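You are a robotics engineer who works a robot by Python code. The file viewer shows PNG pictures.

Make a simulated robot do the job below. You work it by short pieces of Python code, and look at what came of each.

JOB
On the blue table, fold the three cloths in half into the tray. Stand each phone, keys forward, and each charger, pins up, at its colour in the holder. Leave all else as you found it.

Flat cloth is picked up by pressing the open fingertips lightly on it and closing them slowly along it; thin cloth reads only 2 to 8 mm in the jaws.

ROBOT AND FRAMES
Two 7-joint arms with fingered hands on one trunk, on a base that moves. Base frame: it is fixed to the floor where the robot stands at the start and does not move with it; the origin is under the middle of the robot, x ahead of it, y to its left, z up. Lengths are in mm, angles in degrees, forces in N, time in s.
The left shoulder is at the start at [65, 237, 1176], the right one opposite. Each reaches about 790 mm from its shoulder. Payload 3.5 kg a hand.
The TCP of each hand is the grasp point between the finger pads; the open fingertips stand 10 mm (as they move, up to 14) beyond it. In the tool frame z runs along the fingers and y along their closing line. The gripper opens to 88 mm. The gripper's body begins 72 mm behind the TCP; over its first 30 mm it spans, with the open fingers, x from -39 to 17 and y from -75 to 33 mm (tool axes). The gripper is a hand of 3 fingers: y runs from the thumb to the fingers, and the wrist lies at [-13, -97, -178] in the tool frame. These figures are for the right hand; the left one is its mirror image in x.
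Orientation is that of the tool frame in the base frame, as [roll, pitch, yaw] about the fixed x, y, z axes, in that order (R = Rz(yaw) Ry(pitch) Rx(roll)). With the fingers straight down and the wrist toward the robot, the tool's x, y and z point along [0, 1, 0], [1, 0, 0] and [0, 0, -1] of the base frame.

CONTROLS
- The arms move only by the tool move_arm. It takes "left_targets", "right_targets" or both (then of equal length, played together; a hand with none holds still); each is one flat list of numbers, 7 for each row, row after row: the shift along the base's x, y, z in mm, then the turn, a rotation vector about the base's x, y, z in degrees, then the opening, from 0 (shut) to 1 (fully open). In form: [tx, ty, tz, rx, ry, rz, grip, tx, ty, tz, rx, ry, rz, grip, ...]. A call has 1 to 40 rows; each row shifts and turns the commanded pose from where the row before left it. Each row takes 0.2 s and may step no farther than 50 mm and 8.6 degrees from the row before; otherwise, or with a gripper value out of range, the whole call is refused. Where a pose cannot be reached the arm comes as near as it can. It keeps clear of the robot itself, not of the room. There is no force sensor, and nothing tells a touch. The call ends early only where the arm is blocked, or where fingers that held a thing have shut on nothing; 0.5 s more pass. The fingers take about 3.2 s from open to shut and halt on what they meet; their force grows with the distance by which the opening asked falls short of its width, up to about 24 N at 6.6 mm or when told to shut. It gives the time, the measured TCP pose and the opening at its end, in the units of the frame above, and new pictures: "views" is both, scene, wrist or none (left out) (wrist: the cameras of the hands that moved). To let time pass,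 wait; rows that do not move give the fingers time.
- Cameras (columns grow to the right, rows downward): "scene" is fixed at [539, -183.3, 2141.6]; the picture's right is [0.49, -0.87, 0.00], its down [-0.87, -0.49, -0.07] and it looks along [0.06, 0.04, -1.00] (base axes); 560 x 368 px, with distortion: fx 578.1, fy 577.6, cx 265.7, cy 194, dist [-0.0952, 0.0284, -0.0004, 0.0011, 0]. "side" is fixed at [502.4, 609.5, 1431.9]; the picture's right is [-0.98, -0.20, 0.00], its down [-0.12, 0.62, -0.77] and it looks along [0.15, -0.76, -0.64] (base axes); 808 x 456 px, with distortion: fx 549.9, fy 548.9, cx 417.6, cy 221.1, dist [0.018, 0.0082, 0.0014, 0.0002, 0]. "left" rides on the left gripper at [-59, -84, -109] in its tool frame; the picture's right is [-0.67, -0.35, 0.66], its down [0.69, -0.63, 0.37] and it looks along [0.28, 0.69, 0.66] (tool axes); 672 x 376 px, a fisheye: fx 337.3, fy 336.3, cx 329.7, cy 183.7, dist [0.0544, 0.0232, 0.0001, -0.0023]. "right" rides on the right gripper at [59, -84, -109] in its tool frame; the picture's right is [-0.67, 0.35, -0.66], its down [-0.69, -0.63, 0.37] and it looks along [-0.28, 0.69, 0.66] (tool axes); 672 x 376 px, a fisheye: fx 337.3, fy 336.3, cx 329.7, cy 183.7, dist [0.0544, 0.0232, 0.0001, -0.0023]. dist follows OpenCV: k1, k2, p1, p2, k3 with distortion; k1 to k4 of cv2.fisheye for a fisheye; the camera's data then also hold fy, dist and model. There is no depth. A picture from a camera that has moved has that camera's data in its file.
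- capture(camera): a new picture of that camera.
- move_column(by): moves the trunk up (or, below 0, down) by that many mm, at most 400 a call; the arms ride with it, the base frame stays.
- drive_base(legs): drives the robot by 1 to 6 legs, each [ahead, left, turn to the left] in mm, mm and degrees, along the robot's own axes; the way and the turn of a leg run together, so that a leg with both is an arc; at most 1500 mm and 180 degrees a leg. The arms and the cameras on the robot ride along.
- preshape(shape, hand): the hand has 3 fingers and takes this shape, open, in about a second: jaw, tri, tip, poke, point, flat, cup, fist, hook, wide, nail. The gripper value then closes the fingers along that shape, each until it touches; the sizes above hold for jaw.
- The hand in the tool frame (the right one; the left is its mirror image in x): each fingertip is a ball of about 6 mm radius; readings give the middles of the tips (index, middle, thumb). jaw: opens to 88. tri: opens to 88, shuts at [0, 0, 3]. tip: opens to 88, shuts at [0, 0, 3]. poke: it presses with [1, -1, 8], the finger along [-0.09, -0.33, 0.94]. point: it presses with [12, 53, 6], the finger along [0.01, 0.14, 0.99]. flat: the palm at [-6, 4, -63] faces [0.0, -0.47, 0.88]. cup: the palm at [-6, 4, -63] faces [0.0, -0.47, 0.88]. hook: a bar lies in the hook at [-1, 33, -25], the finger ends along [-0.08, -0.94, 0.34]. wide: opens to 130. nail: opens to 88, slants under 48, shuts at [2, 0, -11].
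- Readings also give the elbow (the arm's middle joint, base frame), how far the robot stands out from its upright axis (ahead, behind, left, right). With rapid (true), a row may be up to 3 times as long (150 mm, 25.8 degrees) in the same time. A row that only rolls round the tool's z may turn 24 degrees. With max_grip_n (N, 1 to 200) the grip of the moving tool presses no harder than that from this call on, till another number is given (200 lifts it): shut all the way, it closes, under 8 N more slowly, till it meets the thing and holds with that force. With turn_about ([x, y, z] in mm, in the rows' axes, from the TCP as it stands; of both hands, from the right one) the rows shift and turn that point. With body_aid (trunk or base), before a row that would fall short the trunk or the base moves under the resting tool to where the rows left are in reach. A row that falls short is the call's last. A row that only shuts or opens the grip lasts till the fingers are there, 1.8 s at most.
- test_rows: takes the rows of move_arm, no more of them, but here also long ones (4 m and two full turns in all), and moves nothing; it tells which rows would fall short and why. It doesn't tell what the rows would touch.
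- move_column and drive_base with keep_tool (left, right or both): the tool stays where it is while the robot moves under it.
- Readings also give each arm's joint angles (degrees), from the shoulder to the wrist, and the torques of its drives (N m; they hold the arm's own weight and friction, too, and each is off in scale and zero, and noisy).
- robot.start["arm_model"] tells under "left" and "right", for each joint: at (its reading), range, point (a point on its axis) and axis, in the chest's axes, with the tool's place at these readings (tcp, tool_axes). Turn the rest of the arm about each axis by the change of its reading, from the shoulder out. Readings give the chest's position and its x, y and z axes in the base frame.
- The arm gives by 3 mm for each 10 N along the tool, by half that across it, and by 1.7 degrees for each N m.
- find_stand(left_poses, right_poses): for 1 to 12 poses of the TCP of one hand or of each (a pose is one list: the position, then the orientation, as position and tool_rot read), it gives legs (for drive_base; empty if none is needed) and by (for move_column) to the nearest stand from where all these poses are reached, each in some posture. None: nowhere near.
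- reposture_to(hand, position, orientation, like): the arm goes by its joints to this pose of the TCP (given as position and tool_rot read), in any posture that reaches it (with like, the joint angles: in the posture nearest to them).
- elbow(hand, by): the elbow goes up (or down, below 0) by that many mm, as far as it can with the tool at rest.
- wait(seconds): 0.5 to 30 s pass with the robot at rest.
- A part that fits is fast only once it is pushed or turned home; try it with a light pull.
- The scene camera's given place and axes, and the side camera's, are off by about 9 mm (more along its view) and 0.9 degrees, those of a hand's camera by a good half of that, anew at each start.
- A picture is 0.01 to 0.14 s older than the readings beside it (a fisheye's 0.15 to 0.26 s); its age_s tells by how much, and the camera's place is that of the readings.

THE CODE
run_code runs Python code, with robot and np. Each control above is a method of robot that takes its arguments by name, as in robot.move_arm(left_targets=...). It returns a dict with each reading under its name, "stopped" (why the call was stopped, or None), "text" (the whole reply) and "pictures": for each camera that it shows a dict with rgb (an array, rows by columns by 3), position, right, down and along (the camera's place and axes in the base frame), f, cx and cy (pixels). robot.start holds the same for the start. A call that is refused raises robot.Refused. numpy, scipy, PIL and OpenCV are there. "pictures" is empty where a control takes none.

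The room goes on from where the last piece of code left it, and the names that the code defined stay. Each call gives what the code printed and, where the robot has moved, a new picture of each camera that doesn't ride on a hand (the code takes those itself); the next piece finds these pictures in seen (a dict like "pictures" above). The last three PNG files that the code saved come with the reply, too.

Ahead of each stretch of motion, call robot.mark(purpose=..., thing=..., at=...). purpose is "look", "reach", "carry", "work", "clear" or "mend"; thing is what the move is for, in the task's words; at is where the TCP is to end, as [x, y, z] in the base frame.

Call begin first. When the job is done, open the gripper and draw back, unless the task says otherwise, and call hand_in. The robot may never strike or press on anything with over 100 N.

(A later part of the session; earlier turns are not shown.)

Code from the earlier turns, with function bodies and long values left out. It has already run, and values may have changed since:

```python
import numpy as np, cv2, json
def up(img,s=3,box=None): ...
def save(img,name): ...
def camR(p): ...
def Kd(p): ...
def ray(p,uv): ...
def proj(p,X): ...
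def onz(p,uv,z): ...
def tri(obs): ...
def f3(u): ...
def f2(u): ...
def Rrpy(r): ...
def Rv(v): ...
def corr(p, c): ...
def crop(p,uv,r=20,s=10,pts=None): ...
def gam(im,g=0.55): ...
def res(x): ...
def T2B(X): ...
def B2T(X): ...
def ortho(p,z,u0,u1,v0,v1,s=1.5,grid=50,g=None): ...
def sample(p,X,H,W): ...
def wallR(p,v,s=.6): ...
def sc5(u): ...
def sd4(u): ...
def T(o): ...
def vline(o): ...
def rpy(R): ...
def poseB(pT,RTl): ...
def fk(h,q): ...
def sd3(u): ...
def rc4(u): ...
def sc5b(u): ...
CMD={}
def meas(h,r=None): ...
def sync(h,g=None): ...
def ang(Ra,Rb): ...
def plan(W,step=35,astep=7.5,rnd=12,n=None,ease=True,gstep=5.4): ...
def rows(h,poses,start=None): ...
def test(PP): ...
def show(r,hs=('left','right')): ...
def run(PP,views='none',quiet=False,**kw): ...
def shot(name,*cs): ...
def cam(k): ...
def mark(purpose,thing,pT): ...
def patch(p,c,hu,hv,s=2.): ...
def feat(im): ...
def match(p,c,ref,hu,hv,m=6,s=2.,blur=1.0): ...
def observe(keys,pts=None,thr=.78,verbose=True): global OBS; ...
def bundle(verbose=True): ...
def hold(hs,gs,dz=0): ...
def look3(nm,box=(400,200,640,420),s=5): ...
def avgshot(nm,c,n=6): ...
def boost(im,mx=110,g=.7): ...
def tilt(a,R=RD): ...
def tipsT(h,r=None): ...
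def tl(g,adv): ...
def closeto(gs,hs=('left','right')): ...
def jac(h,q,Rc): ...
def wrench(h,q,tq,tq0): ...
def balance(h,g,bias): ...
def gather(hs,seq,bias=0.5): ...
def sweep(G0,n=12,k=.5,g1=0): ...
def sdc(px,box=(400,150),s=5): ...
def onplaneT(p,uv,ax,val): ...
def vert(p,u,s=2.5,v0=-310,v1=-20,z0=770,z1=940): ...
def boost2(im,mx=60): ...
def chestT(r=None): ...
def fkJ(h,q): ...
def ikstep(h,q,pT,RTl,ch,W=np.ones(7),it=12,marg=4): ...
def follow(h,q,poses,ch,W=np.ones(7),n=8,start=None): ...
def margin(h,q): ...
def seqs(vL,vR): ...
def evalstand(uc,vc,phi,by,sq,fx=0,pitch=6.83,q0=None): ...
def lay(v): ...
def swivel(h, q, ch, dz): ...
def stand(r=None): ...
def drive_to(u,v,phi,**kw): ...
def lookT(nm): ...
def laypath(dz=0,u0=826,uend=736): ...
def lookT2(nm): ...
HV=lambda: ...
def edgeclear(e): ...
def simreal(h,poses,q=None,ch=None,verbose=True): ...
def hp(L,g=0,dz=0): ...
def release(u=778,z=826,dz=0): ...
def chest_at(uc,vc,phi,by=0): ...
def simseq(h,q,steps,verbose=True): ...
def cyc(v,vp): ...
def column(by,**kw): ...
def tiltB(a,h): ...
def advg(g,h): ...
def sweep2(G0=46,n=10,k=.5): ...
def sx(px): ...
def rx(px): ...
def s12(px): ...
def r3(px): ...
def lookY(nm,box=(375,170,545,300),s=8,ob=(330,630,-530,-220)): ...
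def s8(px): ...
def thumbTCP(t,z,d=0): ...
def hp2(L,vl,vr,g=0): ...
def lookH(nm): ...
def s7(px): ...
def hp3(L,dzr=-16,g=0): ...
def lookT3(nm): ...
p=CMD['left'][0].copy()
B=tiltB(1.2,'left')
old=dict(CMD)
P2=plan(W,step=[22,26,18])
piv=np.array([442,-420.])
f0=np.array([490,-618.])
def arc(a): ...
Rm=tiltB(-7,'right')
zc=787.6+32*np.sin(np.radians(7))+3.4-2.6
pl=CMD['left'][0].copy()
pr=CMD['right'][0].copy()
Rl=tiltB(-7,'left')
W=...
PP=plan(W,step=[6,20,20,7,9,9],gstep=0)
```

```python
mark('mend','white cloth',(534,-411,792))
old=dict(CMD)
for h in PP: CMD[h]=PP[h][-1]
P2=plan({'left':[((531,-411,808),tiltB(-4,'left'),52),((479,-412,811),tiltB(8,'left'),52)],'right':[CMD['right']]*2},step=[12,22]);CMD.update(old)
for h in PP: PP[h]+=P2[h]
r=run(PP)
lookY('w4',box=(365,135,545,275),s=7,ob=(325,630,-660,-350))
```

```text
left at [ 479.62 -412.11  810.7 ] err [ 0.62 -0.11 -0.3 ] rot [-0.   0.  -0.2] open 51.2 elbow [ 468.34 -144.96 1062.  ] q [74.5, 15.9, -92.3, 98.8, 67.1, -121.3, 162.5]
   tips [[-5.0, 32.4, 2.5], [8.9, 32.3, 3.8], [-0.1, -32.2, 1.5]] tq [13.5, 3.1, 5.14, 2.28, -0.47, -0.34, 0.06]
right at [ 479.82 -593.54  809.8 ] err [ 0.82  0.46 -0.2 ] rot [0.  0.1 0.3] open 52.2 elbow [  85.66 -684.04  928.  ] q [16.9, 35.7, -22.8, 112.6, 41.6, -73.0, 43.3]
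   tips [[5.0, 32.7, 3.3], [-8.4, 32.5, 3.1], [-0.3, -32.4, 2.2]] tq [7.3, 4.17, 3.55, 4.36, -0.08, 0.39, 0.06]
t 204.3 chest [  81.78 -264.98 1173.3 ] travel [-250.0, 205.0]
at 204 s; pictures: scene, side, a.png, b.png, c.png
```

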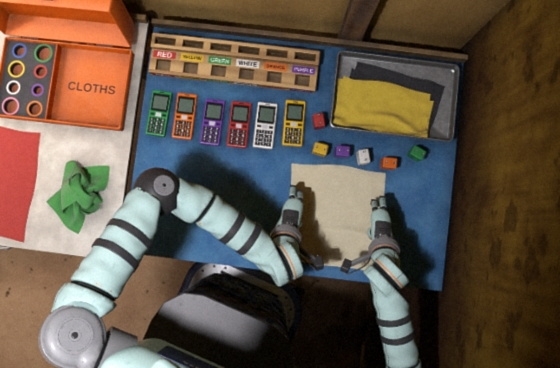

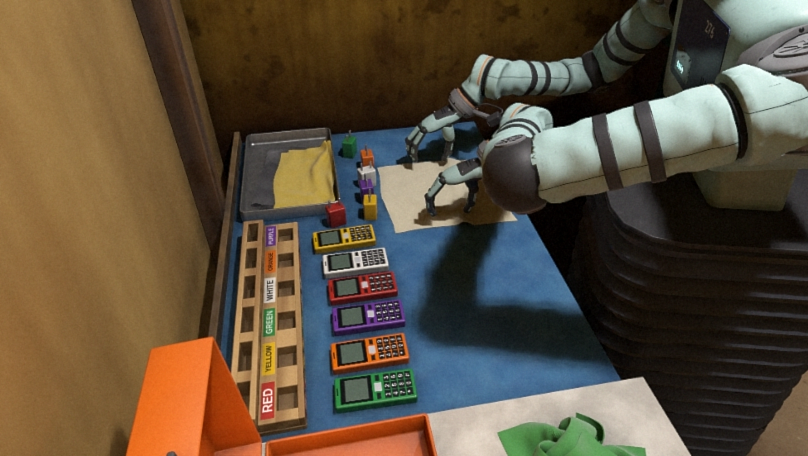

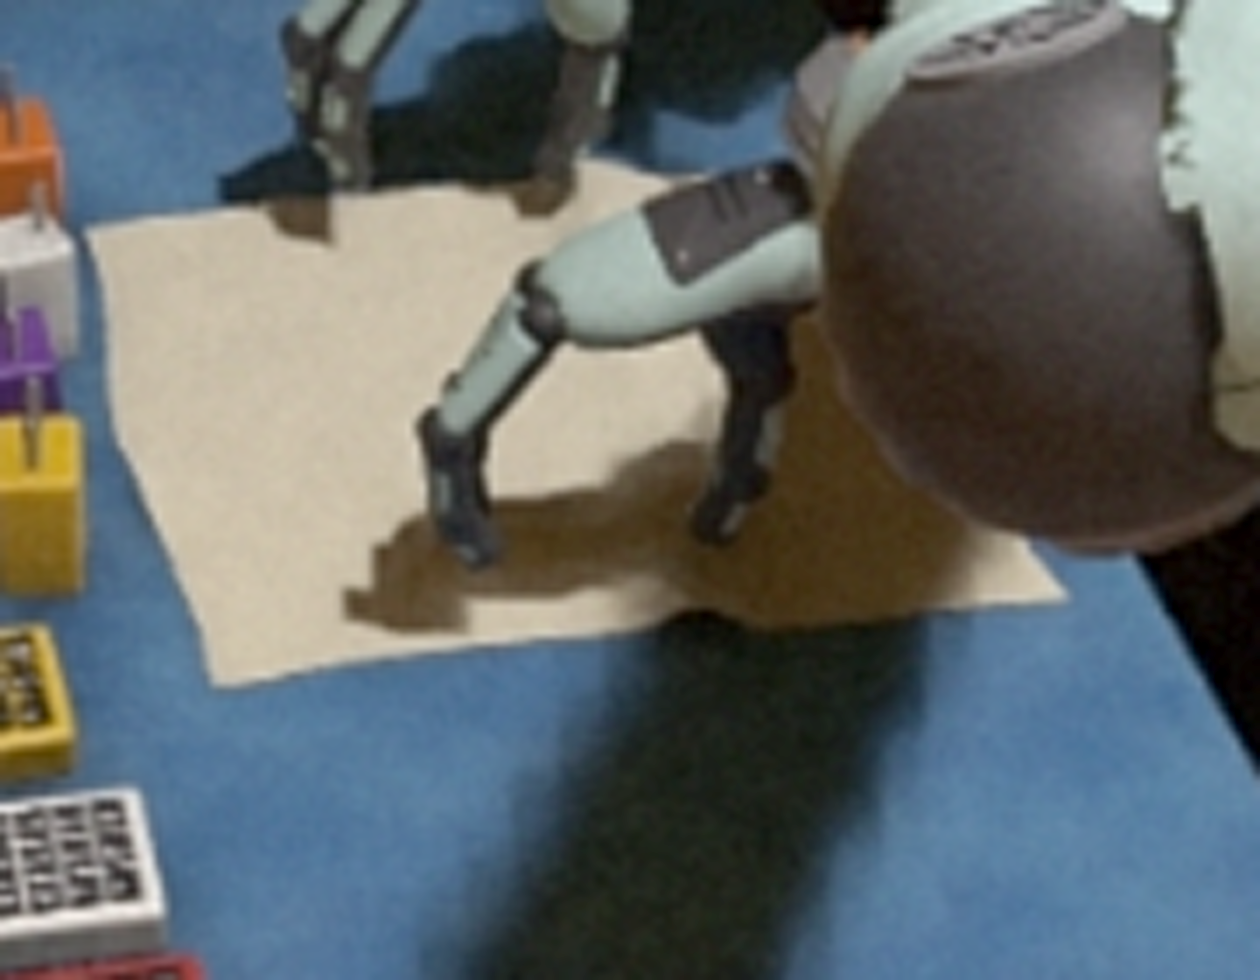

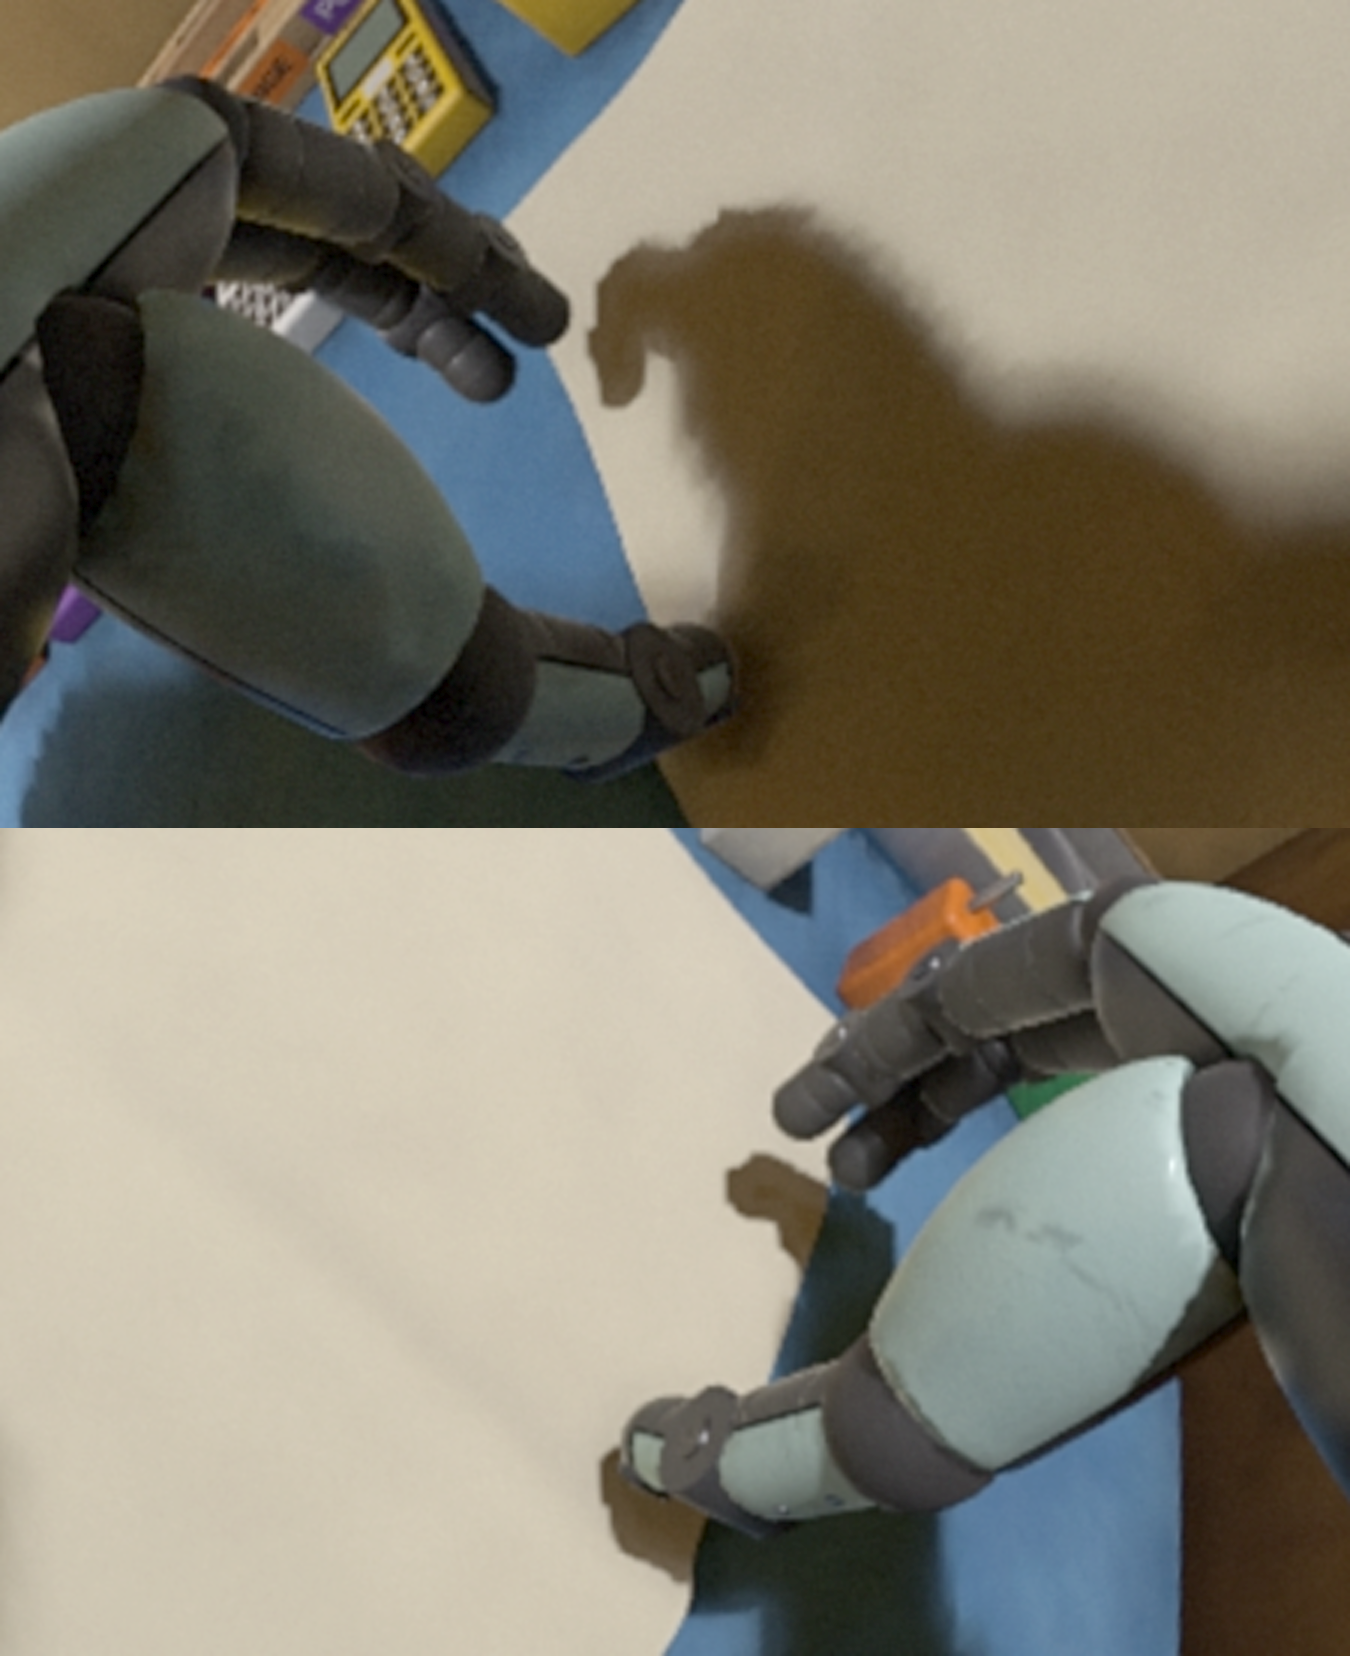

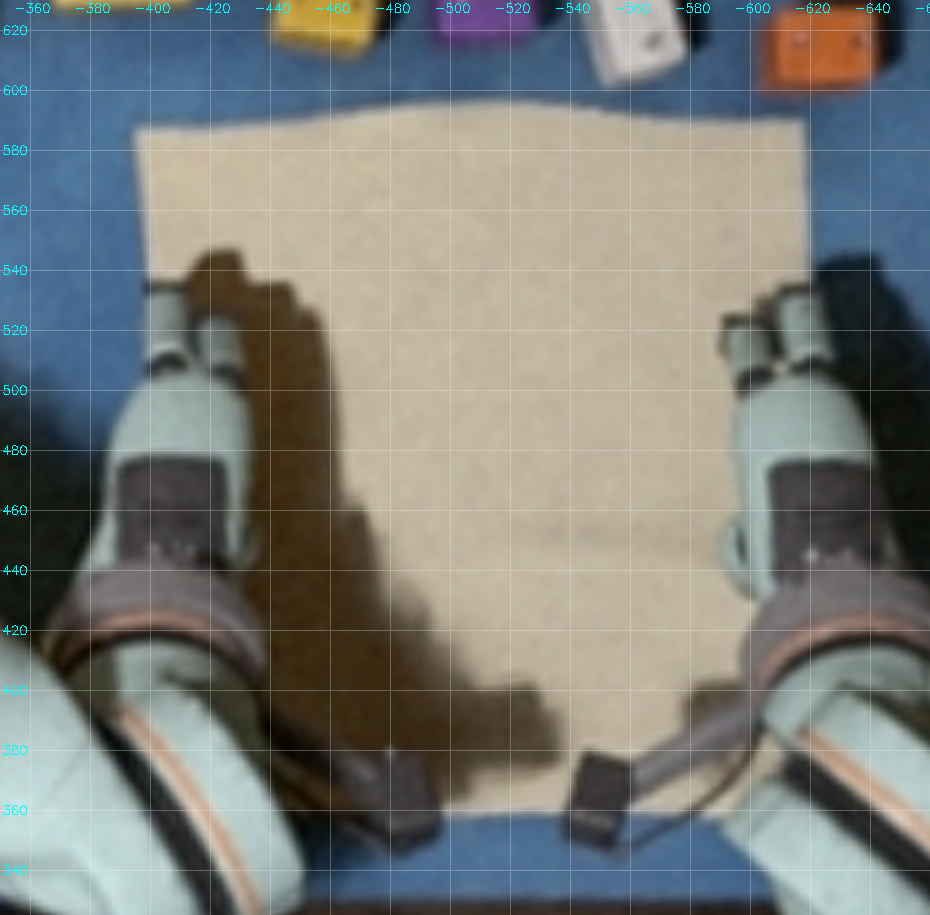

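```python
CEN={'left':np.array([473.0,-416,791.5]),'right':np.array([473.5,-596,791.5])}
mark('work','white cloth',(480,-506,791))
PP={}
for h in CEN:
    p0=CMD[h][0];L=[]
    for f,dz in ((.5,12),(.9,5),(1,1.5),(1,0)):
        q=p0*(1-f)+CEN[h]*f;q[2]=CEN[h][2]+dz;L.append((q,tiltB(8,h),52))
    for i,g in enumerate([48,44,40,36]):
        L.append((CEN[h]+[(52-g)*.5,0,-(52-g)*.06],tiltB(8,h),g))
    PP[h]=L
r=run(PP)
lookY('w5',box=(365,135,545,275),s=7,ob=(325,630,-660,-350))
```

```text
left at [ 484.02 -415.58  793.  ] err [3.02 0.42 2.46] rot [-0.1 -0.1 -0.1] open 33.8 elbow [ 462.72 -148.03 1053.  ] q [73.1, 14.5, -93.3, 95.0, 63.5, -117.5, 160.2]
   tips [[-5.7, 24.0, 4.7], [9.4, 24.3, 2.3], [0.6, -19.1, 2.3]] tq [9.42, 0.25, 2.22, 4.66, 1.71, 1.22, -0.06]
right at [ 481.41 -594.64  793.3 ] err [-0.09  1.36  2.76] rot [-0.   0.   0.3] open 33.8 elbow [  82.74 -680.65  925.  ] q [16.2, 35.1, -23.6, 109.9, 39.5, -69.2, 41.6]
   tips [[4.6, 23.9, 2.8], [-9.3, 24.6, 3.0], [-0.1, -21.9, 2.2]] tq [4.06, 4.63, 1.99, 2.6, 0.22, -0.85, 0.04]
t 207.0 chest [  82.35 -264.14 1173.4 ] travel [-250.0, 205.0]
at 207 s; pictures: scene, side, a.png, b.png, c.png
```

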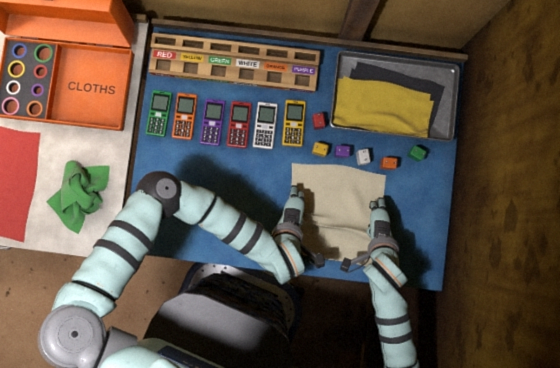

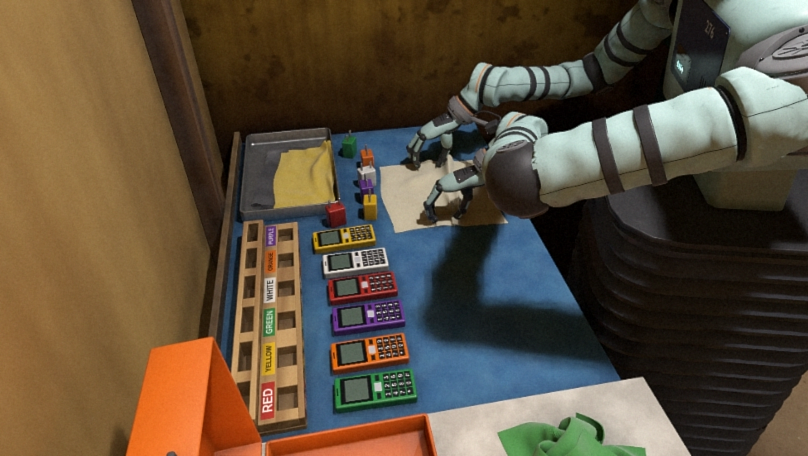

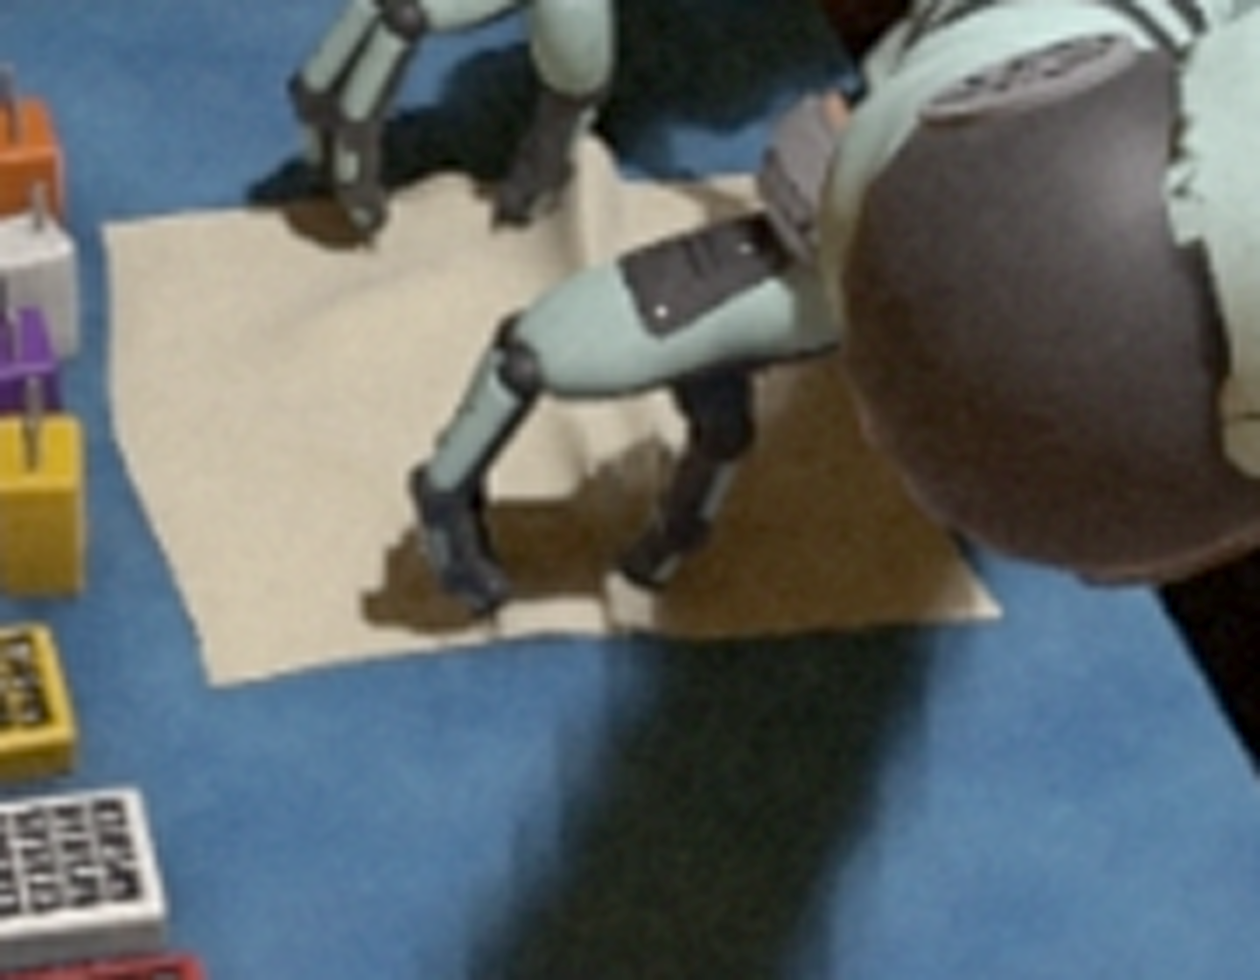

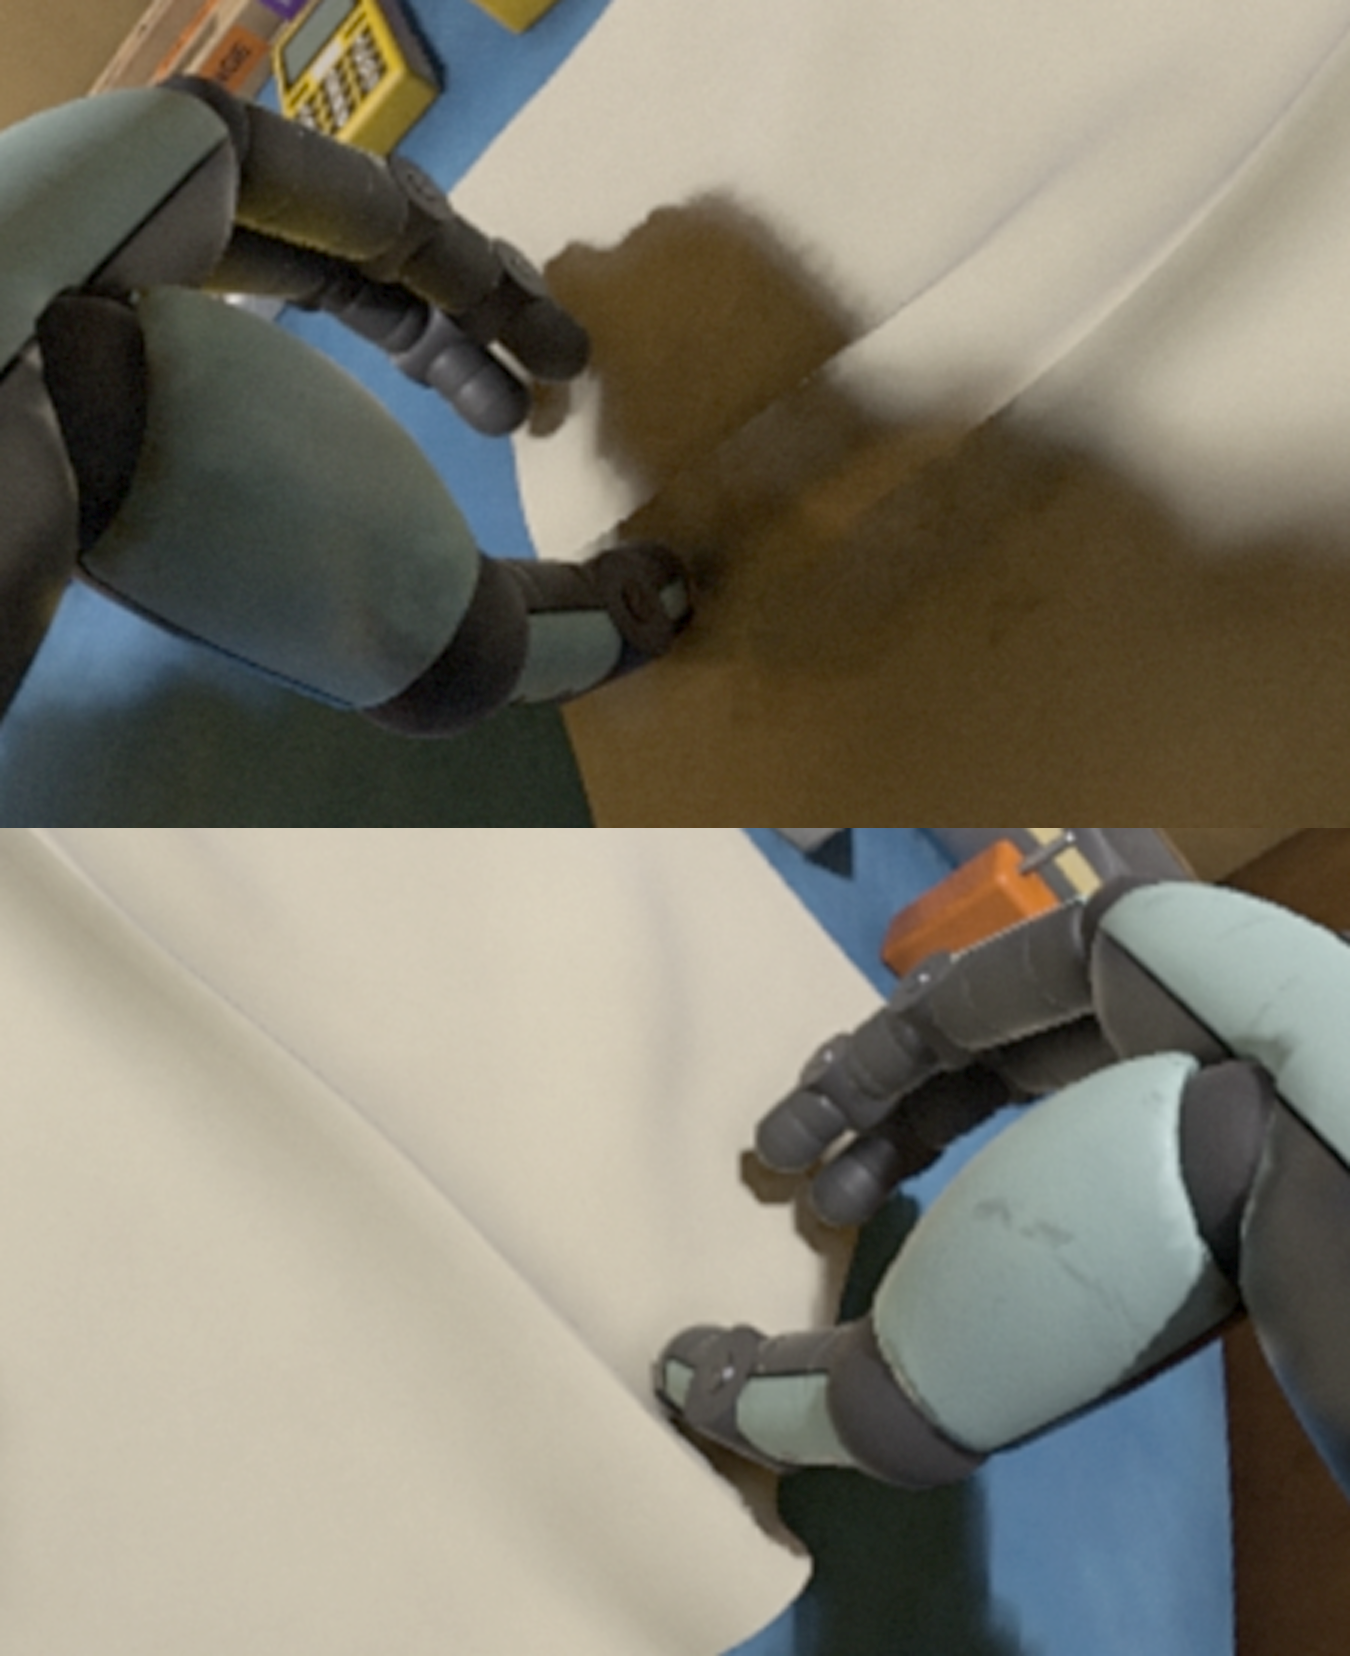

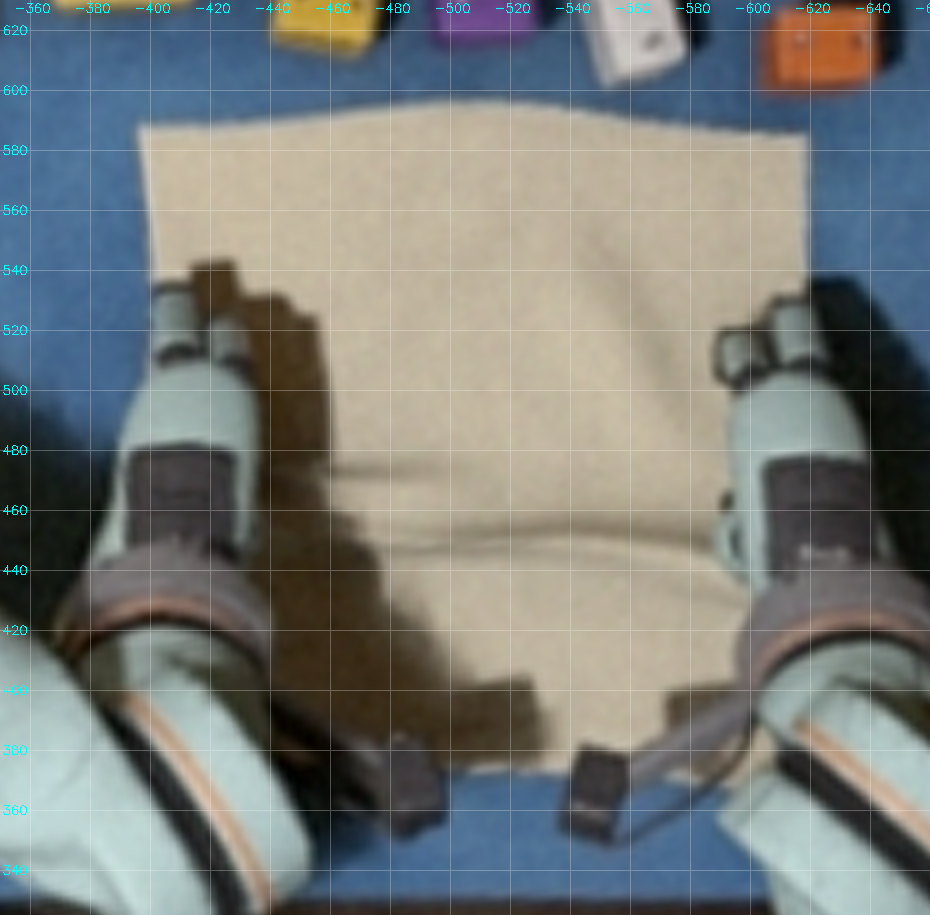

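```python
pl=CMD['left'][0].copy();pr=CMD['right'][0].copy()
CL=np.array([471,-417,788.2]);CR=np.array([467,-596,788.2]);GL,GR=70,88
Lf=[];Rt=[]
gl=np.linspace(36,GL,11)[1:];gr=np.linspace(36,GR,11)[1:]
for i in range(10):
    f=(i+1)/10
    zl=[790.9,791.2,791.4,798,806,808,808,808,804,798][i];ul=[477,473,470,470,470,471,471,471,471,471][i]
    Lf.append((np.array([ul,-416-f,zl]),tiltB([8,8,8,7,5,3,1,0,-.5,-.5][i],'left'),gl[i]))
    zr=[799,808,814,815,815,814,812,809,804,798][i]
    Rt.append((np.array([pr[0]*(1-f)+CR[0]*f,-596,zr]),tiltB([8,7,6,5,4,2,1,0,-.5,-.5][i],'right'),gr[i]))
for dz in (4,0): Lf.append((CL+[0,0,dz],tiltB(-.5,'left'),GL));Rt.append((CR+[0,0,dz],tiltB(-.5,'right'),GR))
n=11
for i in range(1,n+1):
    f=i/n
    Lf.append((CL+[-22*f,0,.03*(i%2)],tiltB(-.5,'left'),GL+(34-GL)*f));Rt.append((CR+[-22*f,0,.03*(i%2)],tiltB(-.5,'right'),GR+(38-GR)*f))
r=run({'left':Lf,'right':Rt})
lookY('w6',box=(365,135,545,275),s=7,ob=(325,630,-660,-350))
```

```text
left at [ 450.9  -417.01  789.6 ] err [ 1.9  -0.01  1.37] rot [-0.21 -0.4  -0.2 ] open 19.8 elbow [ 458.34 -142.95 1040.  ] q [70.3, 14.5, -89.0, 97.3, 68.1, -117.6, 157.9]
   tips [[-5.2, 12.5, 2.0], [10.6, 18.7, 1.6], [-1.2, -8.1, 0.9]] tq [11.42, 1.41, 3.5, 3.15, 0.7, 0.5, 0.09]
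right at [ 443.67 -596.52  789.  ] err [-1.33 -0.52  0.77] rot [-0.2 -0.1  0.1] open 25.0 elbow [  73.73 -686.64  928.  ] q [14.9, 36.9, -22.9, 113.8, 47.8, -81.3, 45.4]
   tips [[4.1, 10.3, 1.4], [-8.7, 19.3, 1.3], [1.6, -4.6, -2.4]] tq [6.62, 4.46, 3.53, 4.18, 0.02, 0.01, 0.08]
t 212.1 chest [  81.52 -264.55 1172.9 ] travel [-250.0, 205.0]
at 212 s; pictures: scene, side, a.png, b.png, c.png
```

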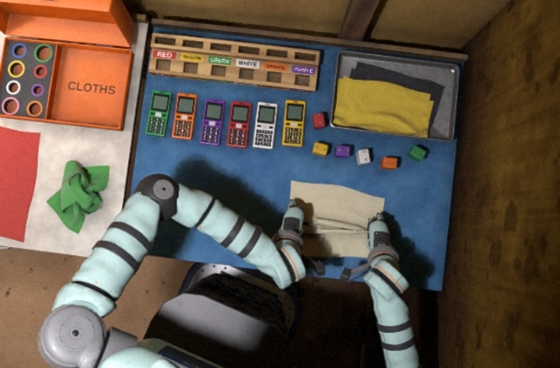

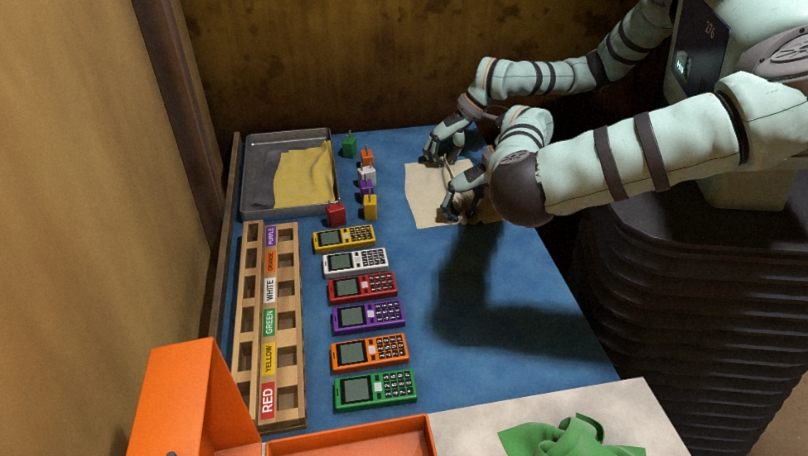

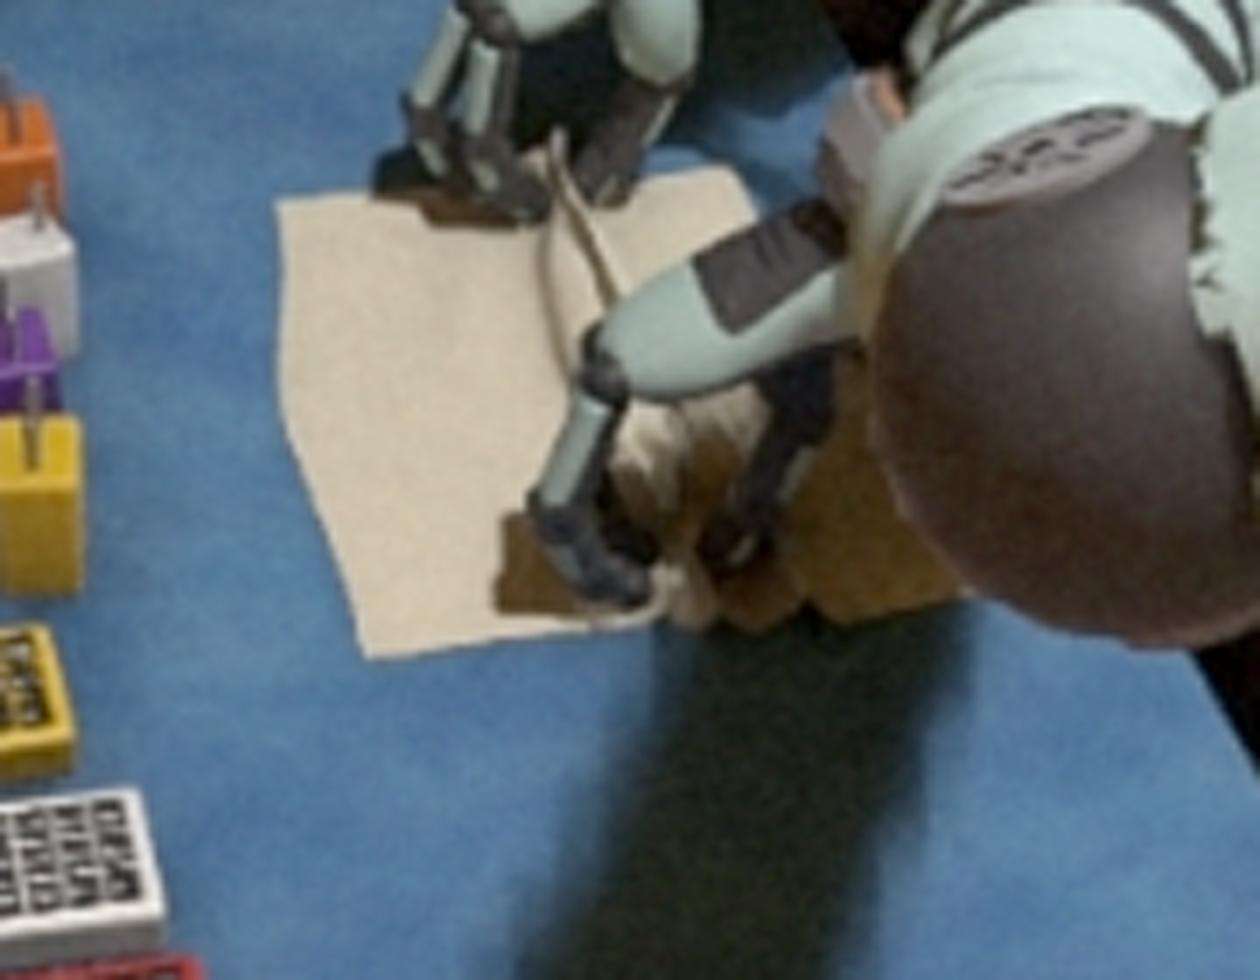

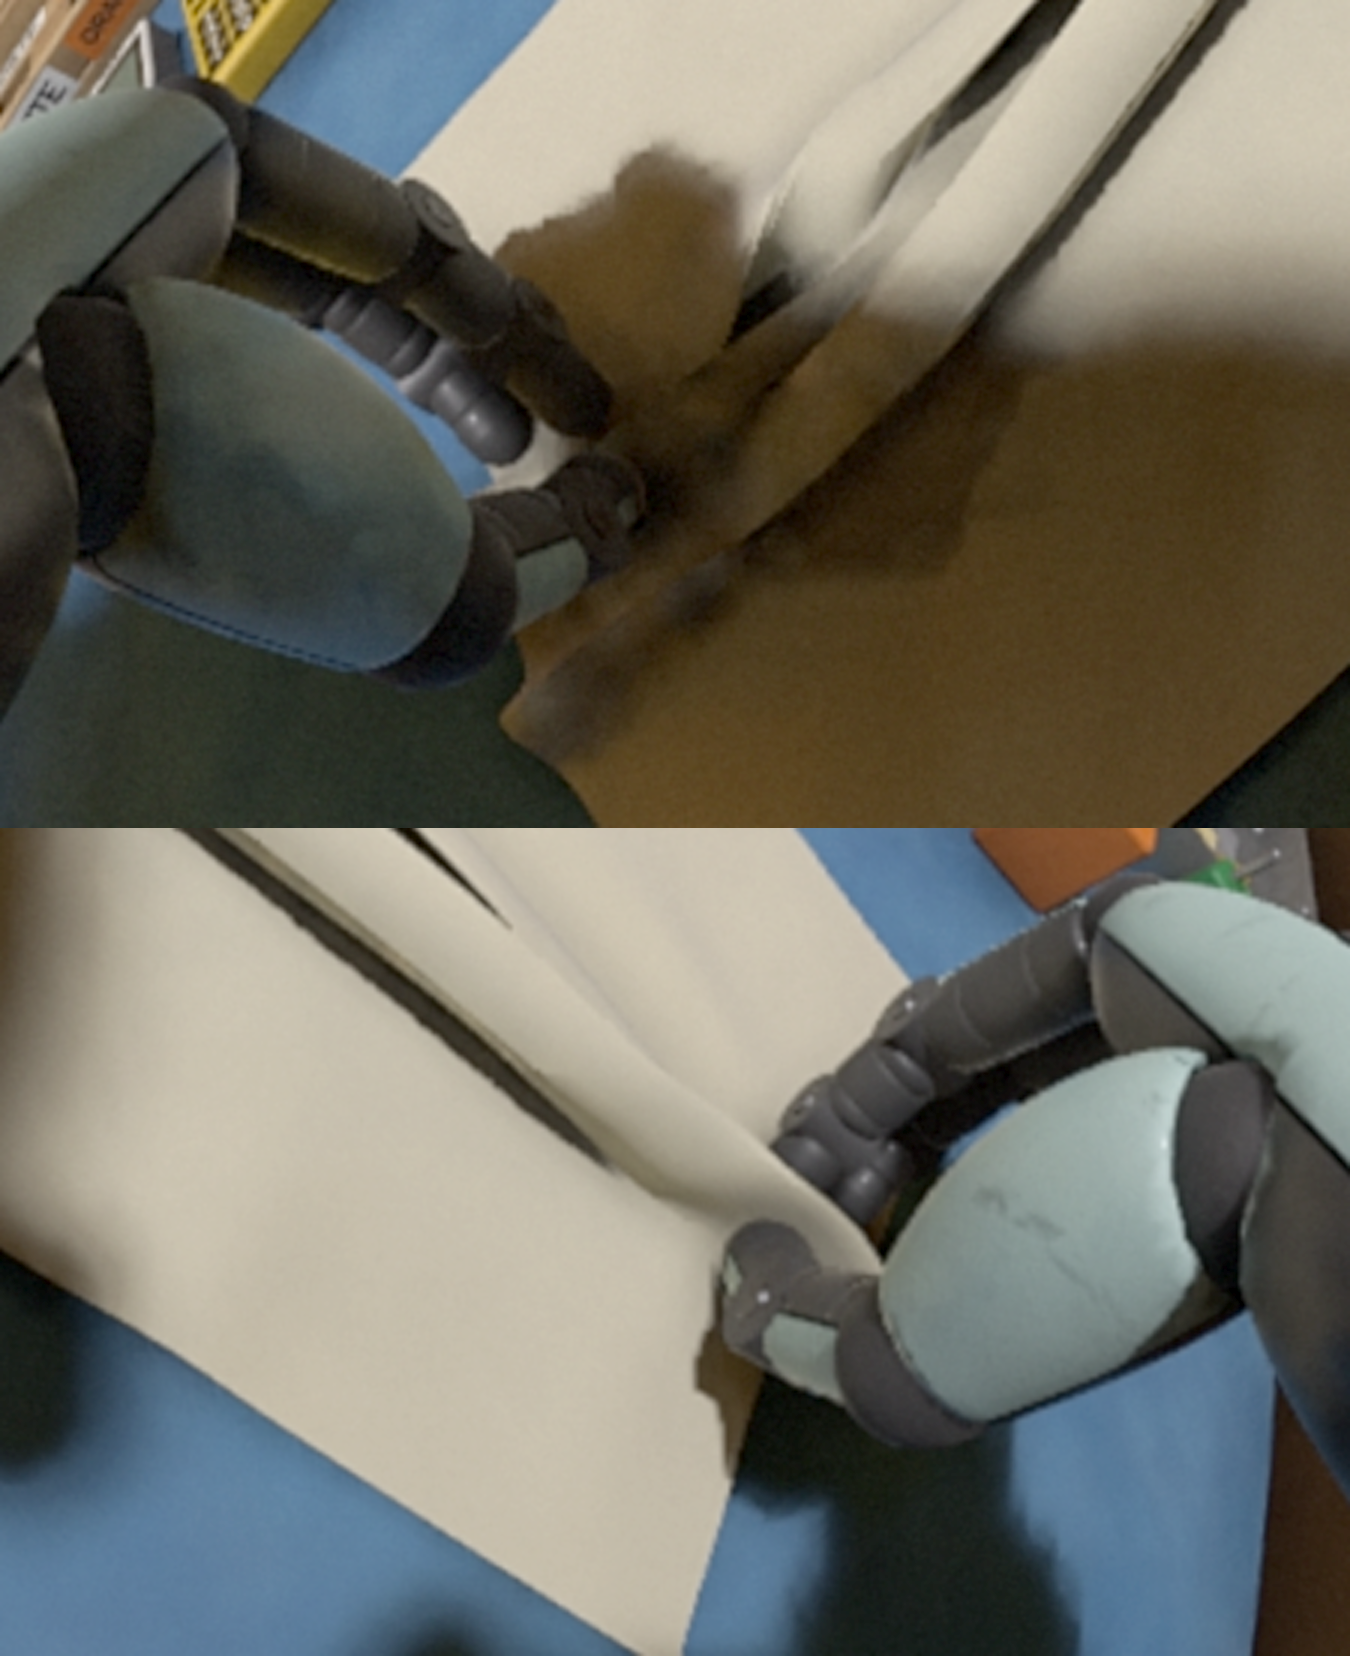

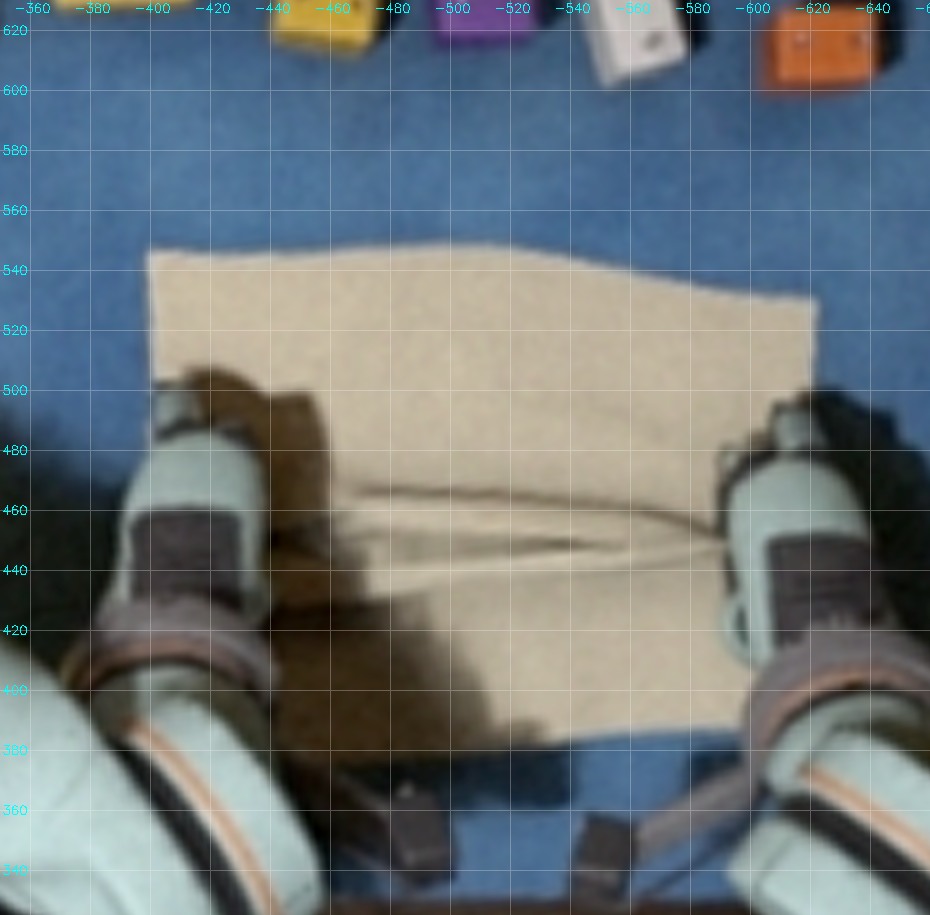

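```python
mark('mend','white cloth',(400,-506,792))
def zt(g,a,press,who):  # TCP z for a light press of the fingers ('f') or the thumb ('t')
    y=(g+12)/2;s=np.sin(np.radians(a))
    return (787.6+3.2-y*s if who=='f' else 787.6+2.2+y*s)-press
Wd={}
for h,v,f0,pull,t0,back in (('left',-417,465,44,395,26),('right',-596,457,57,412,46)):
    Rm=tiltB(-7,h);Rp=tiltB(8,h)
    Wd[h]=[((f0-20,v,zt(30,-7,2.2,'f')),Rm,34),((f0-26+pull*.5,v,zt(40,-7,2.4,'f')),Rm,42),((f0-27+pull,v,zt(42,-7,2.4,'f')),Rm,44),
           ((f0-29+pull,v,806),tiltB(-4,h),46),((t0+45,v,816),tiltB(5,h),50),((t0+32,v,806),Rp,52),((t0+32,v,zt(52,8,2.5,'t')),Rp,52),((t0+32-back,v,zt(52,8,2.5,'t')),Rp,52)]
PP=plan(Wd,step=[8,11,11,9,24,14,7,10]);print(len(PP['left']))
test(PP)
r=run(PP)
lookY('w7',box=(365,135,545,275),s=7,ob=(325,630,-660,-350))
```

```text
19
TEST 19 rows: ['every row is in reach']
left at [ 405.46 -416.54  795.3 ] err [4.46 0.46 3.55] rot [-0.1  0.   0.1] open 52.6 elbow [ 399.73 -137.94  964.  ] q [53.4, 7.3, -81.9, 101.0, 60.7, -145.0, 165.6]
   tips [[-4.9, 32.0, 3.3], [10.1, 32.0, 4.3], [0.1, -29.1, 3.6]] tq [3.93, -3.92, -0.58, 4.27, 2.65, 2.4, -0.1]
right at [ 398.57 -596.52  794.5 ] err [ 0.57 -0.52  2.75] rot [0.  0.1 0.2] open 53.2 elbow [  -0.34 -684.92  932.  ] q [1.2, 40.2, -19.9, 124.2, 37.5, -68.1, 42.3]
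   tips [[4.9, 32.6, 2.0], [-8.6, 31.6, 2.1], [0.3, -32.2, 1.8]] tq [-0.94, 5.13, 1.51, 2.76, 0.24, -0.64, 0.05]
t 216.6 chest [  82.94 -264.28 1173.3 ] travel [-250.0, 205.0]
at 217 s; pictures: scene, side, a.png, b.png, c.png
```

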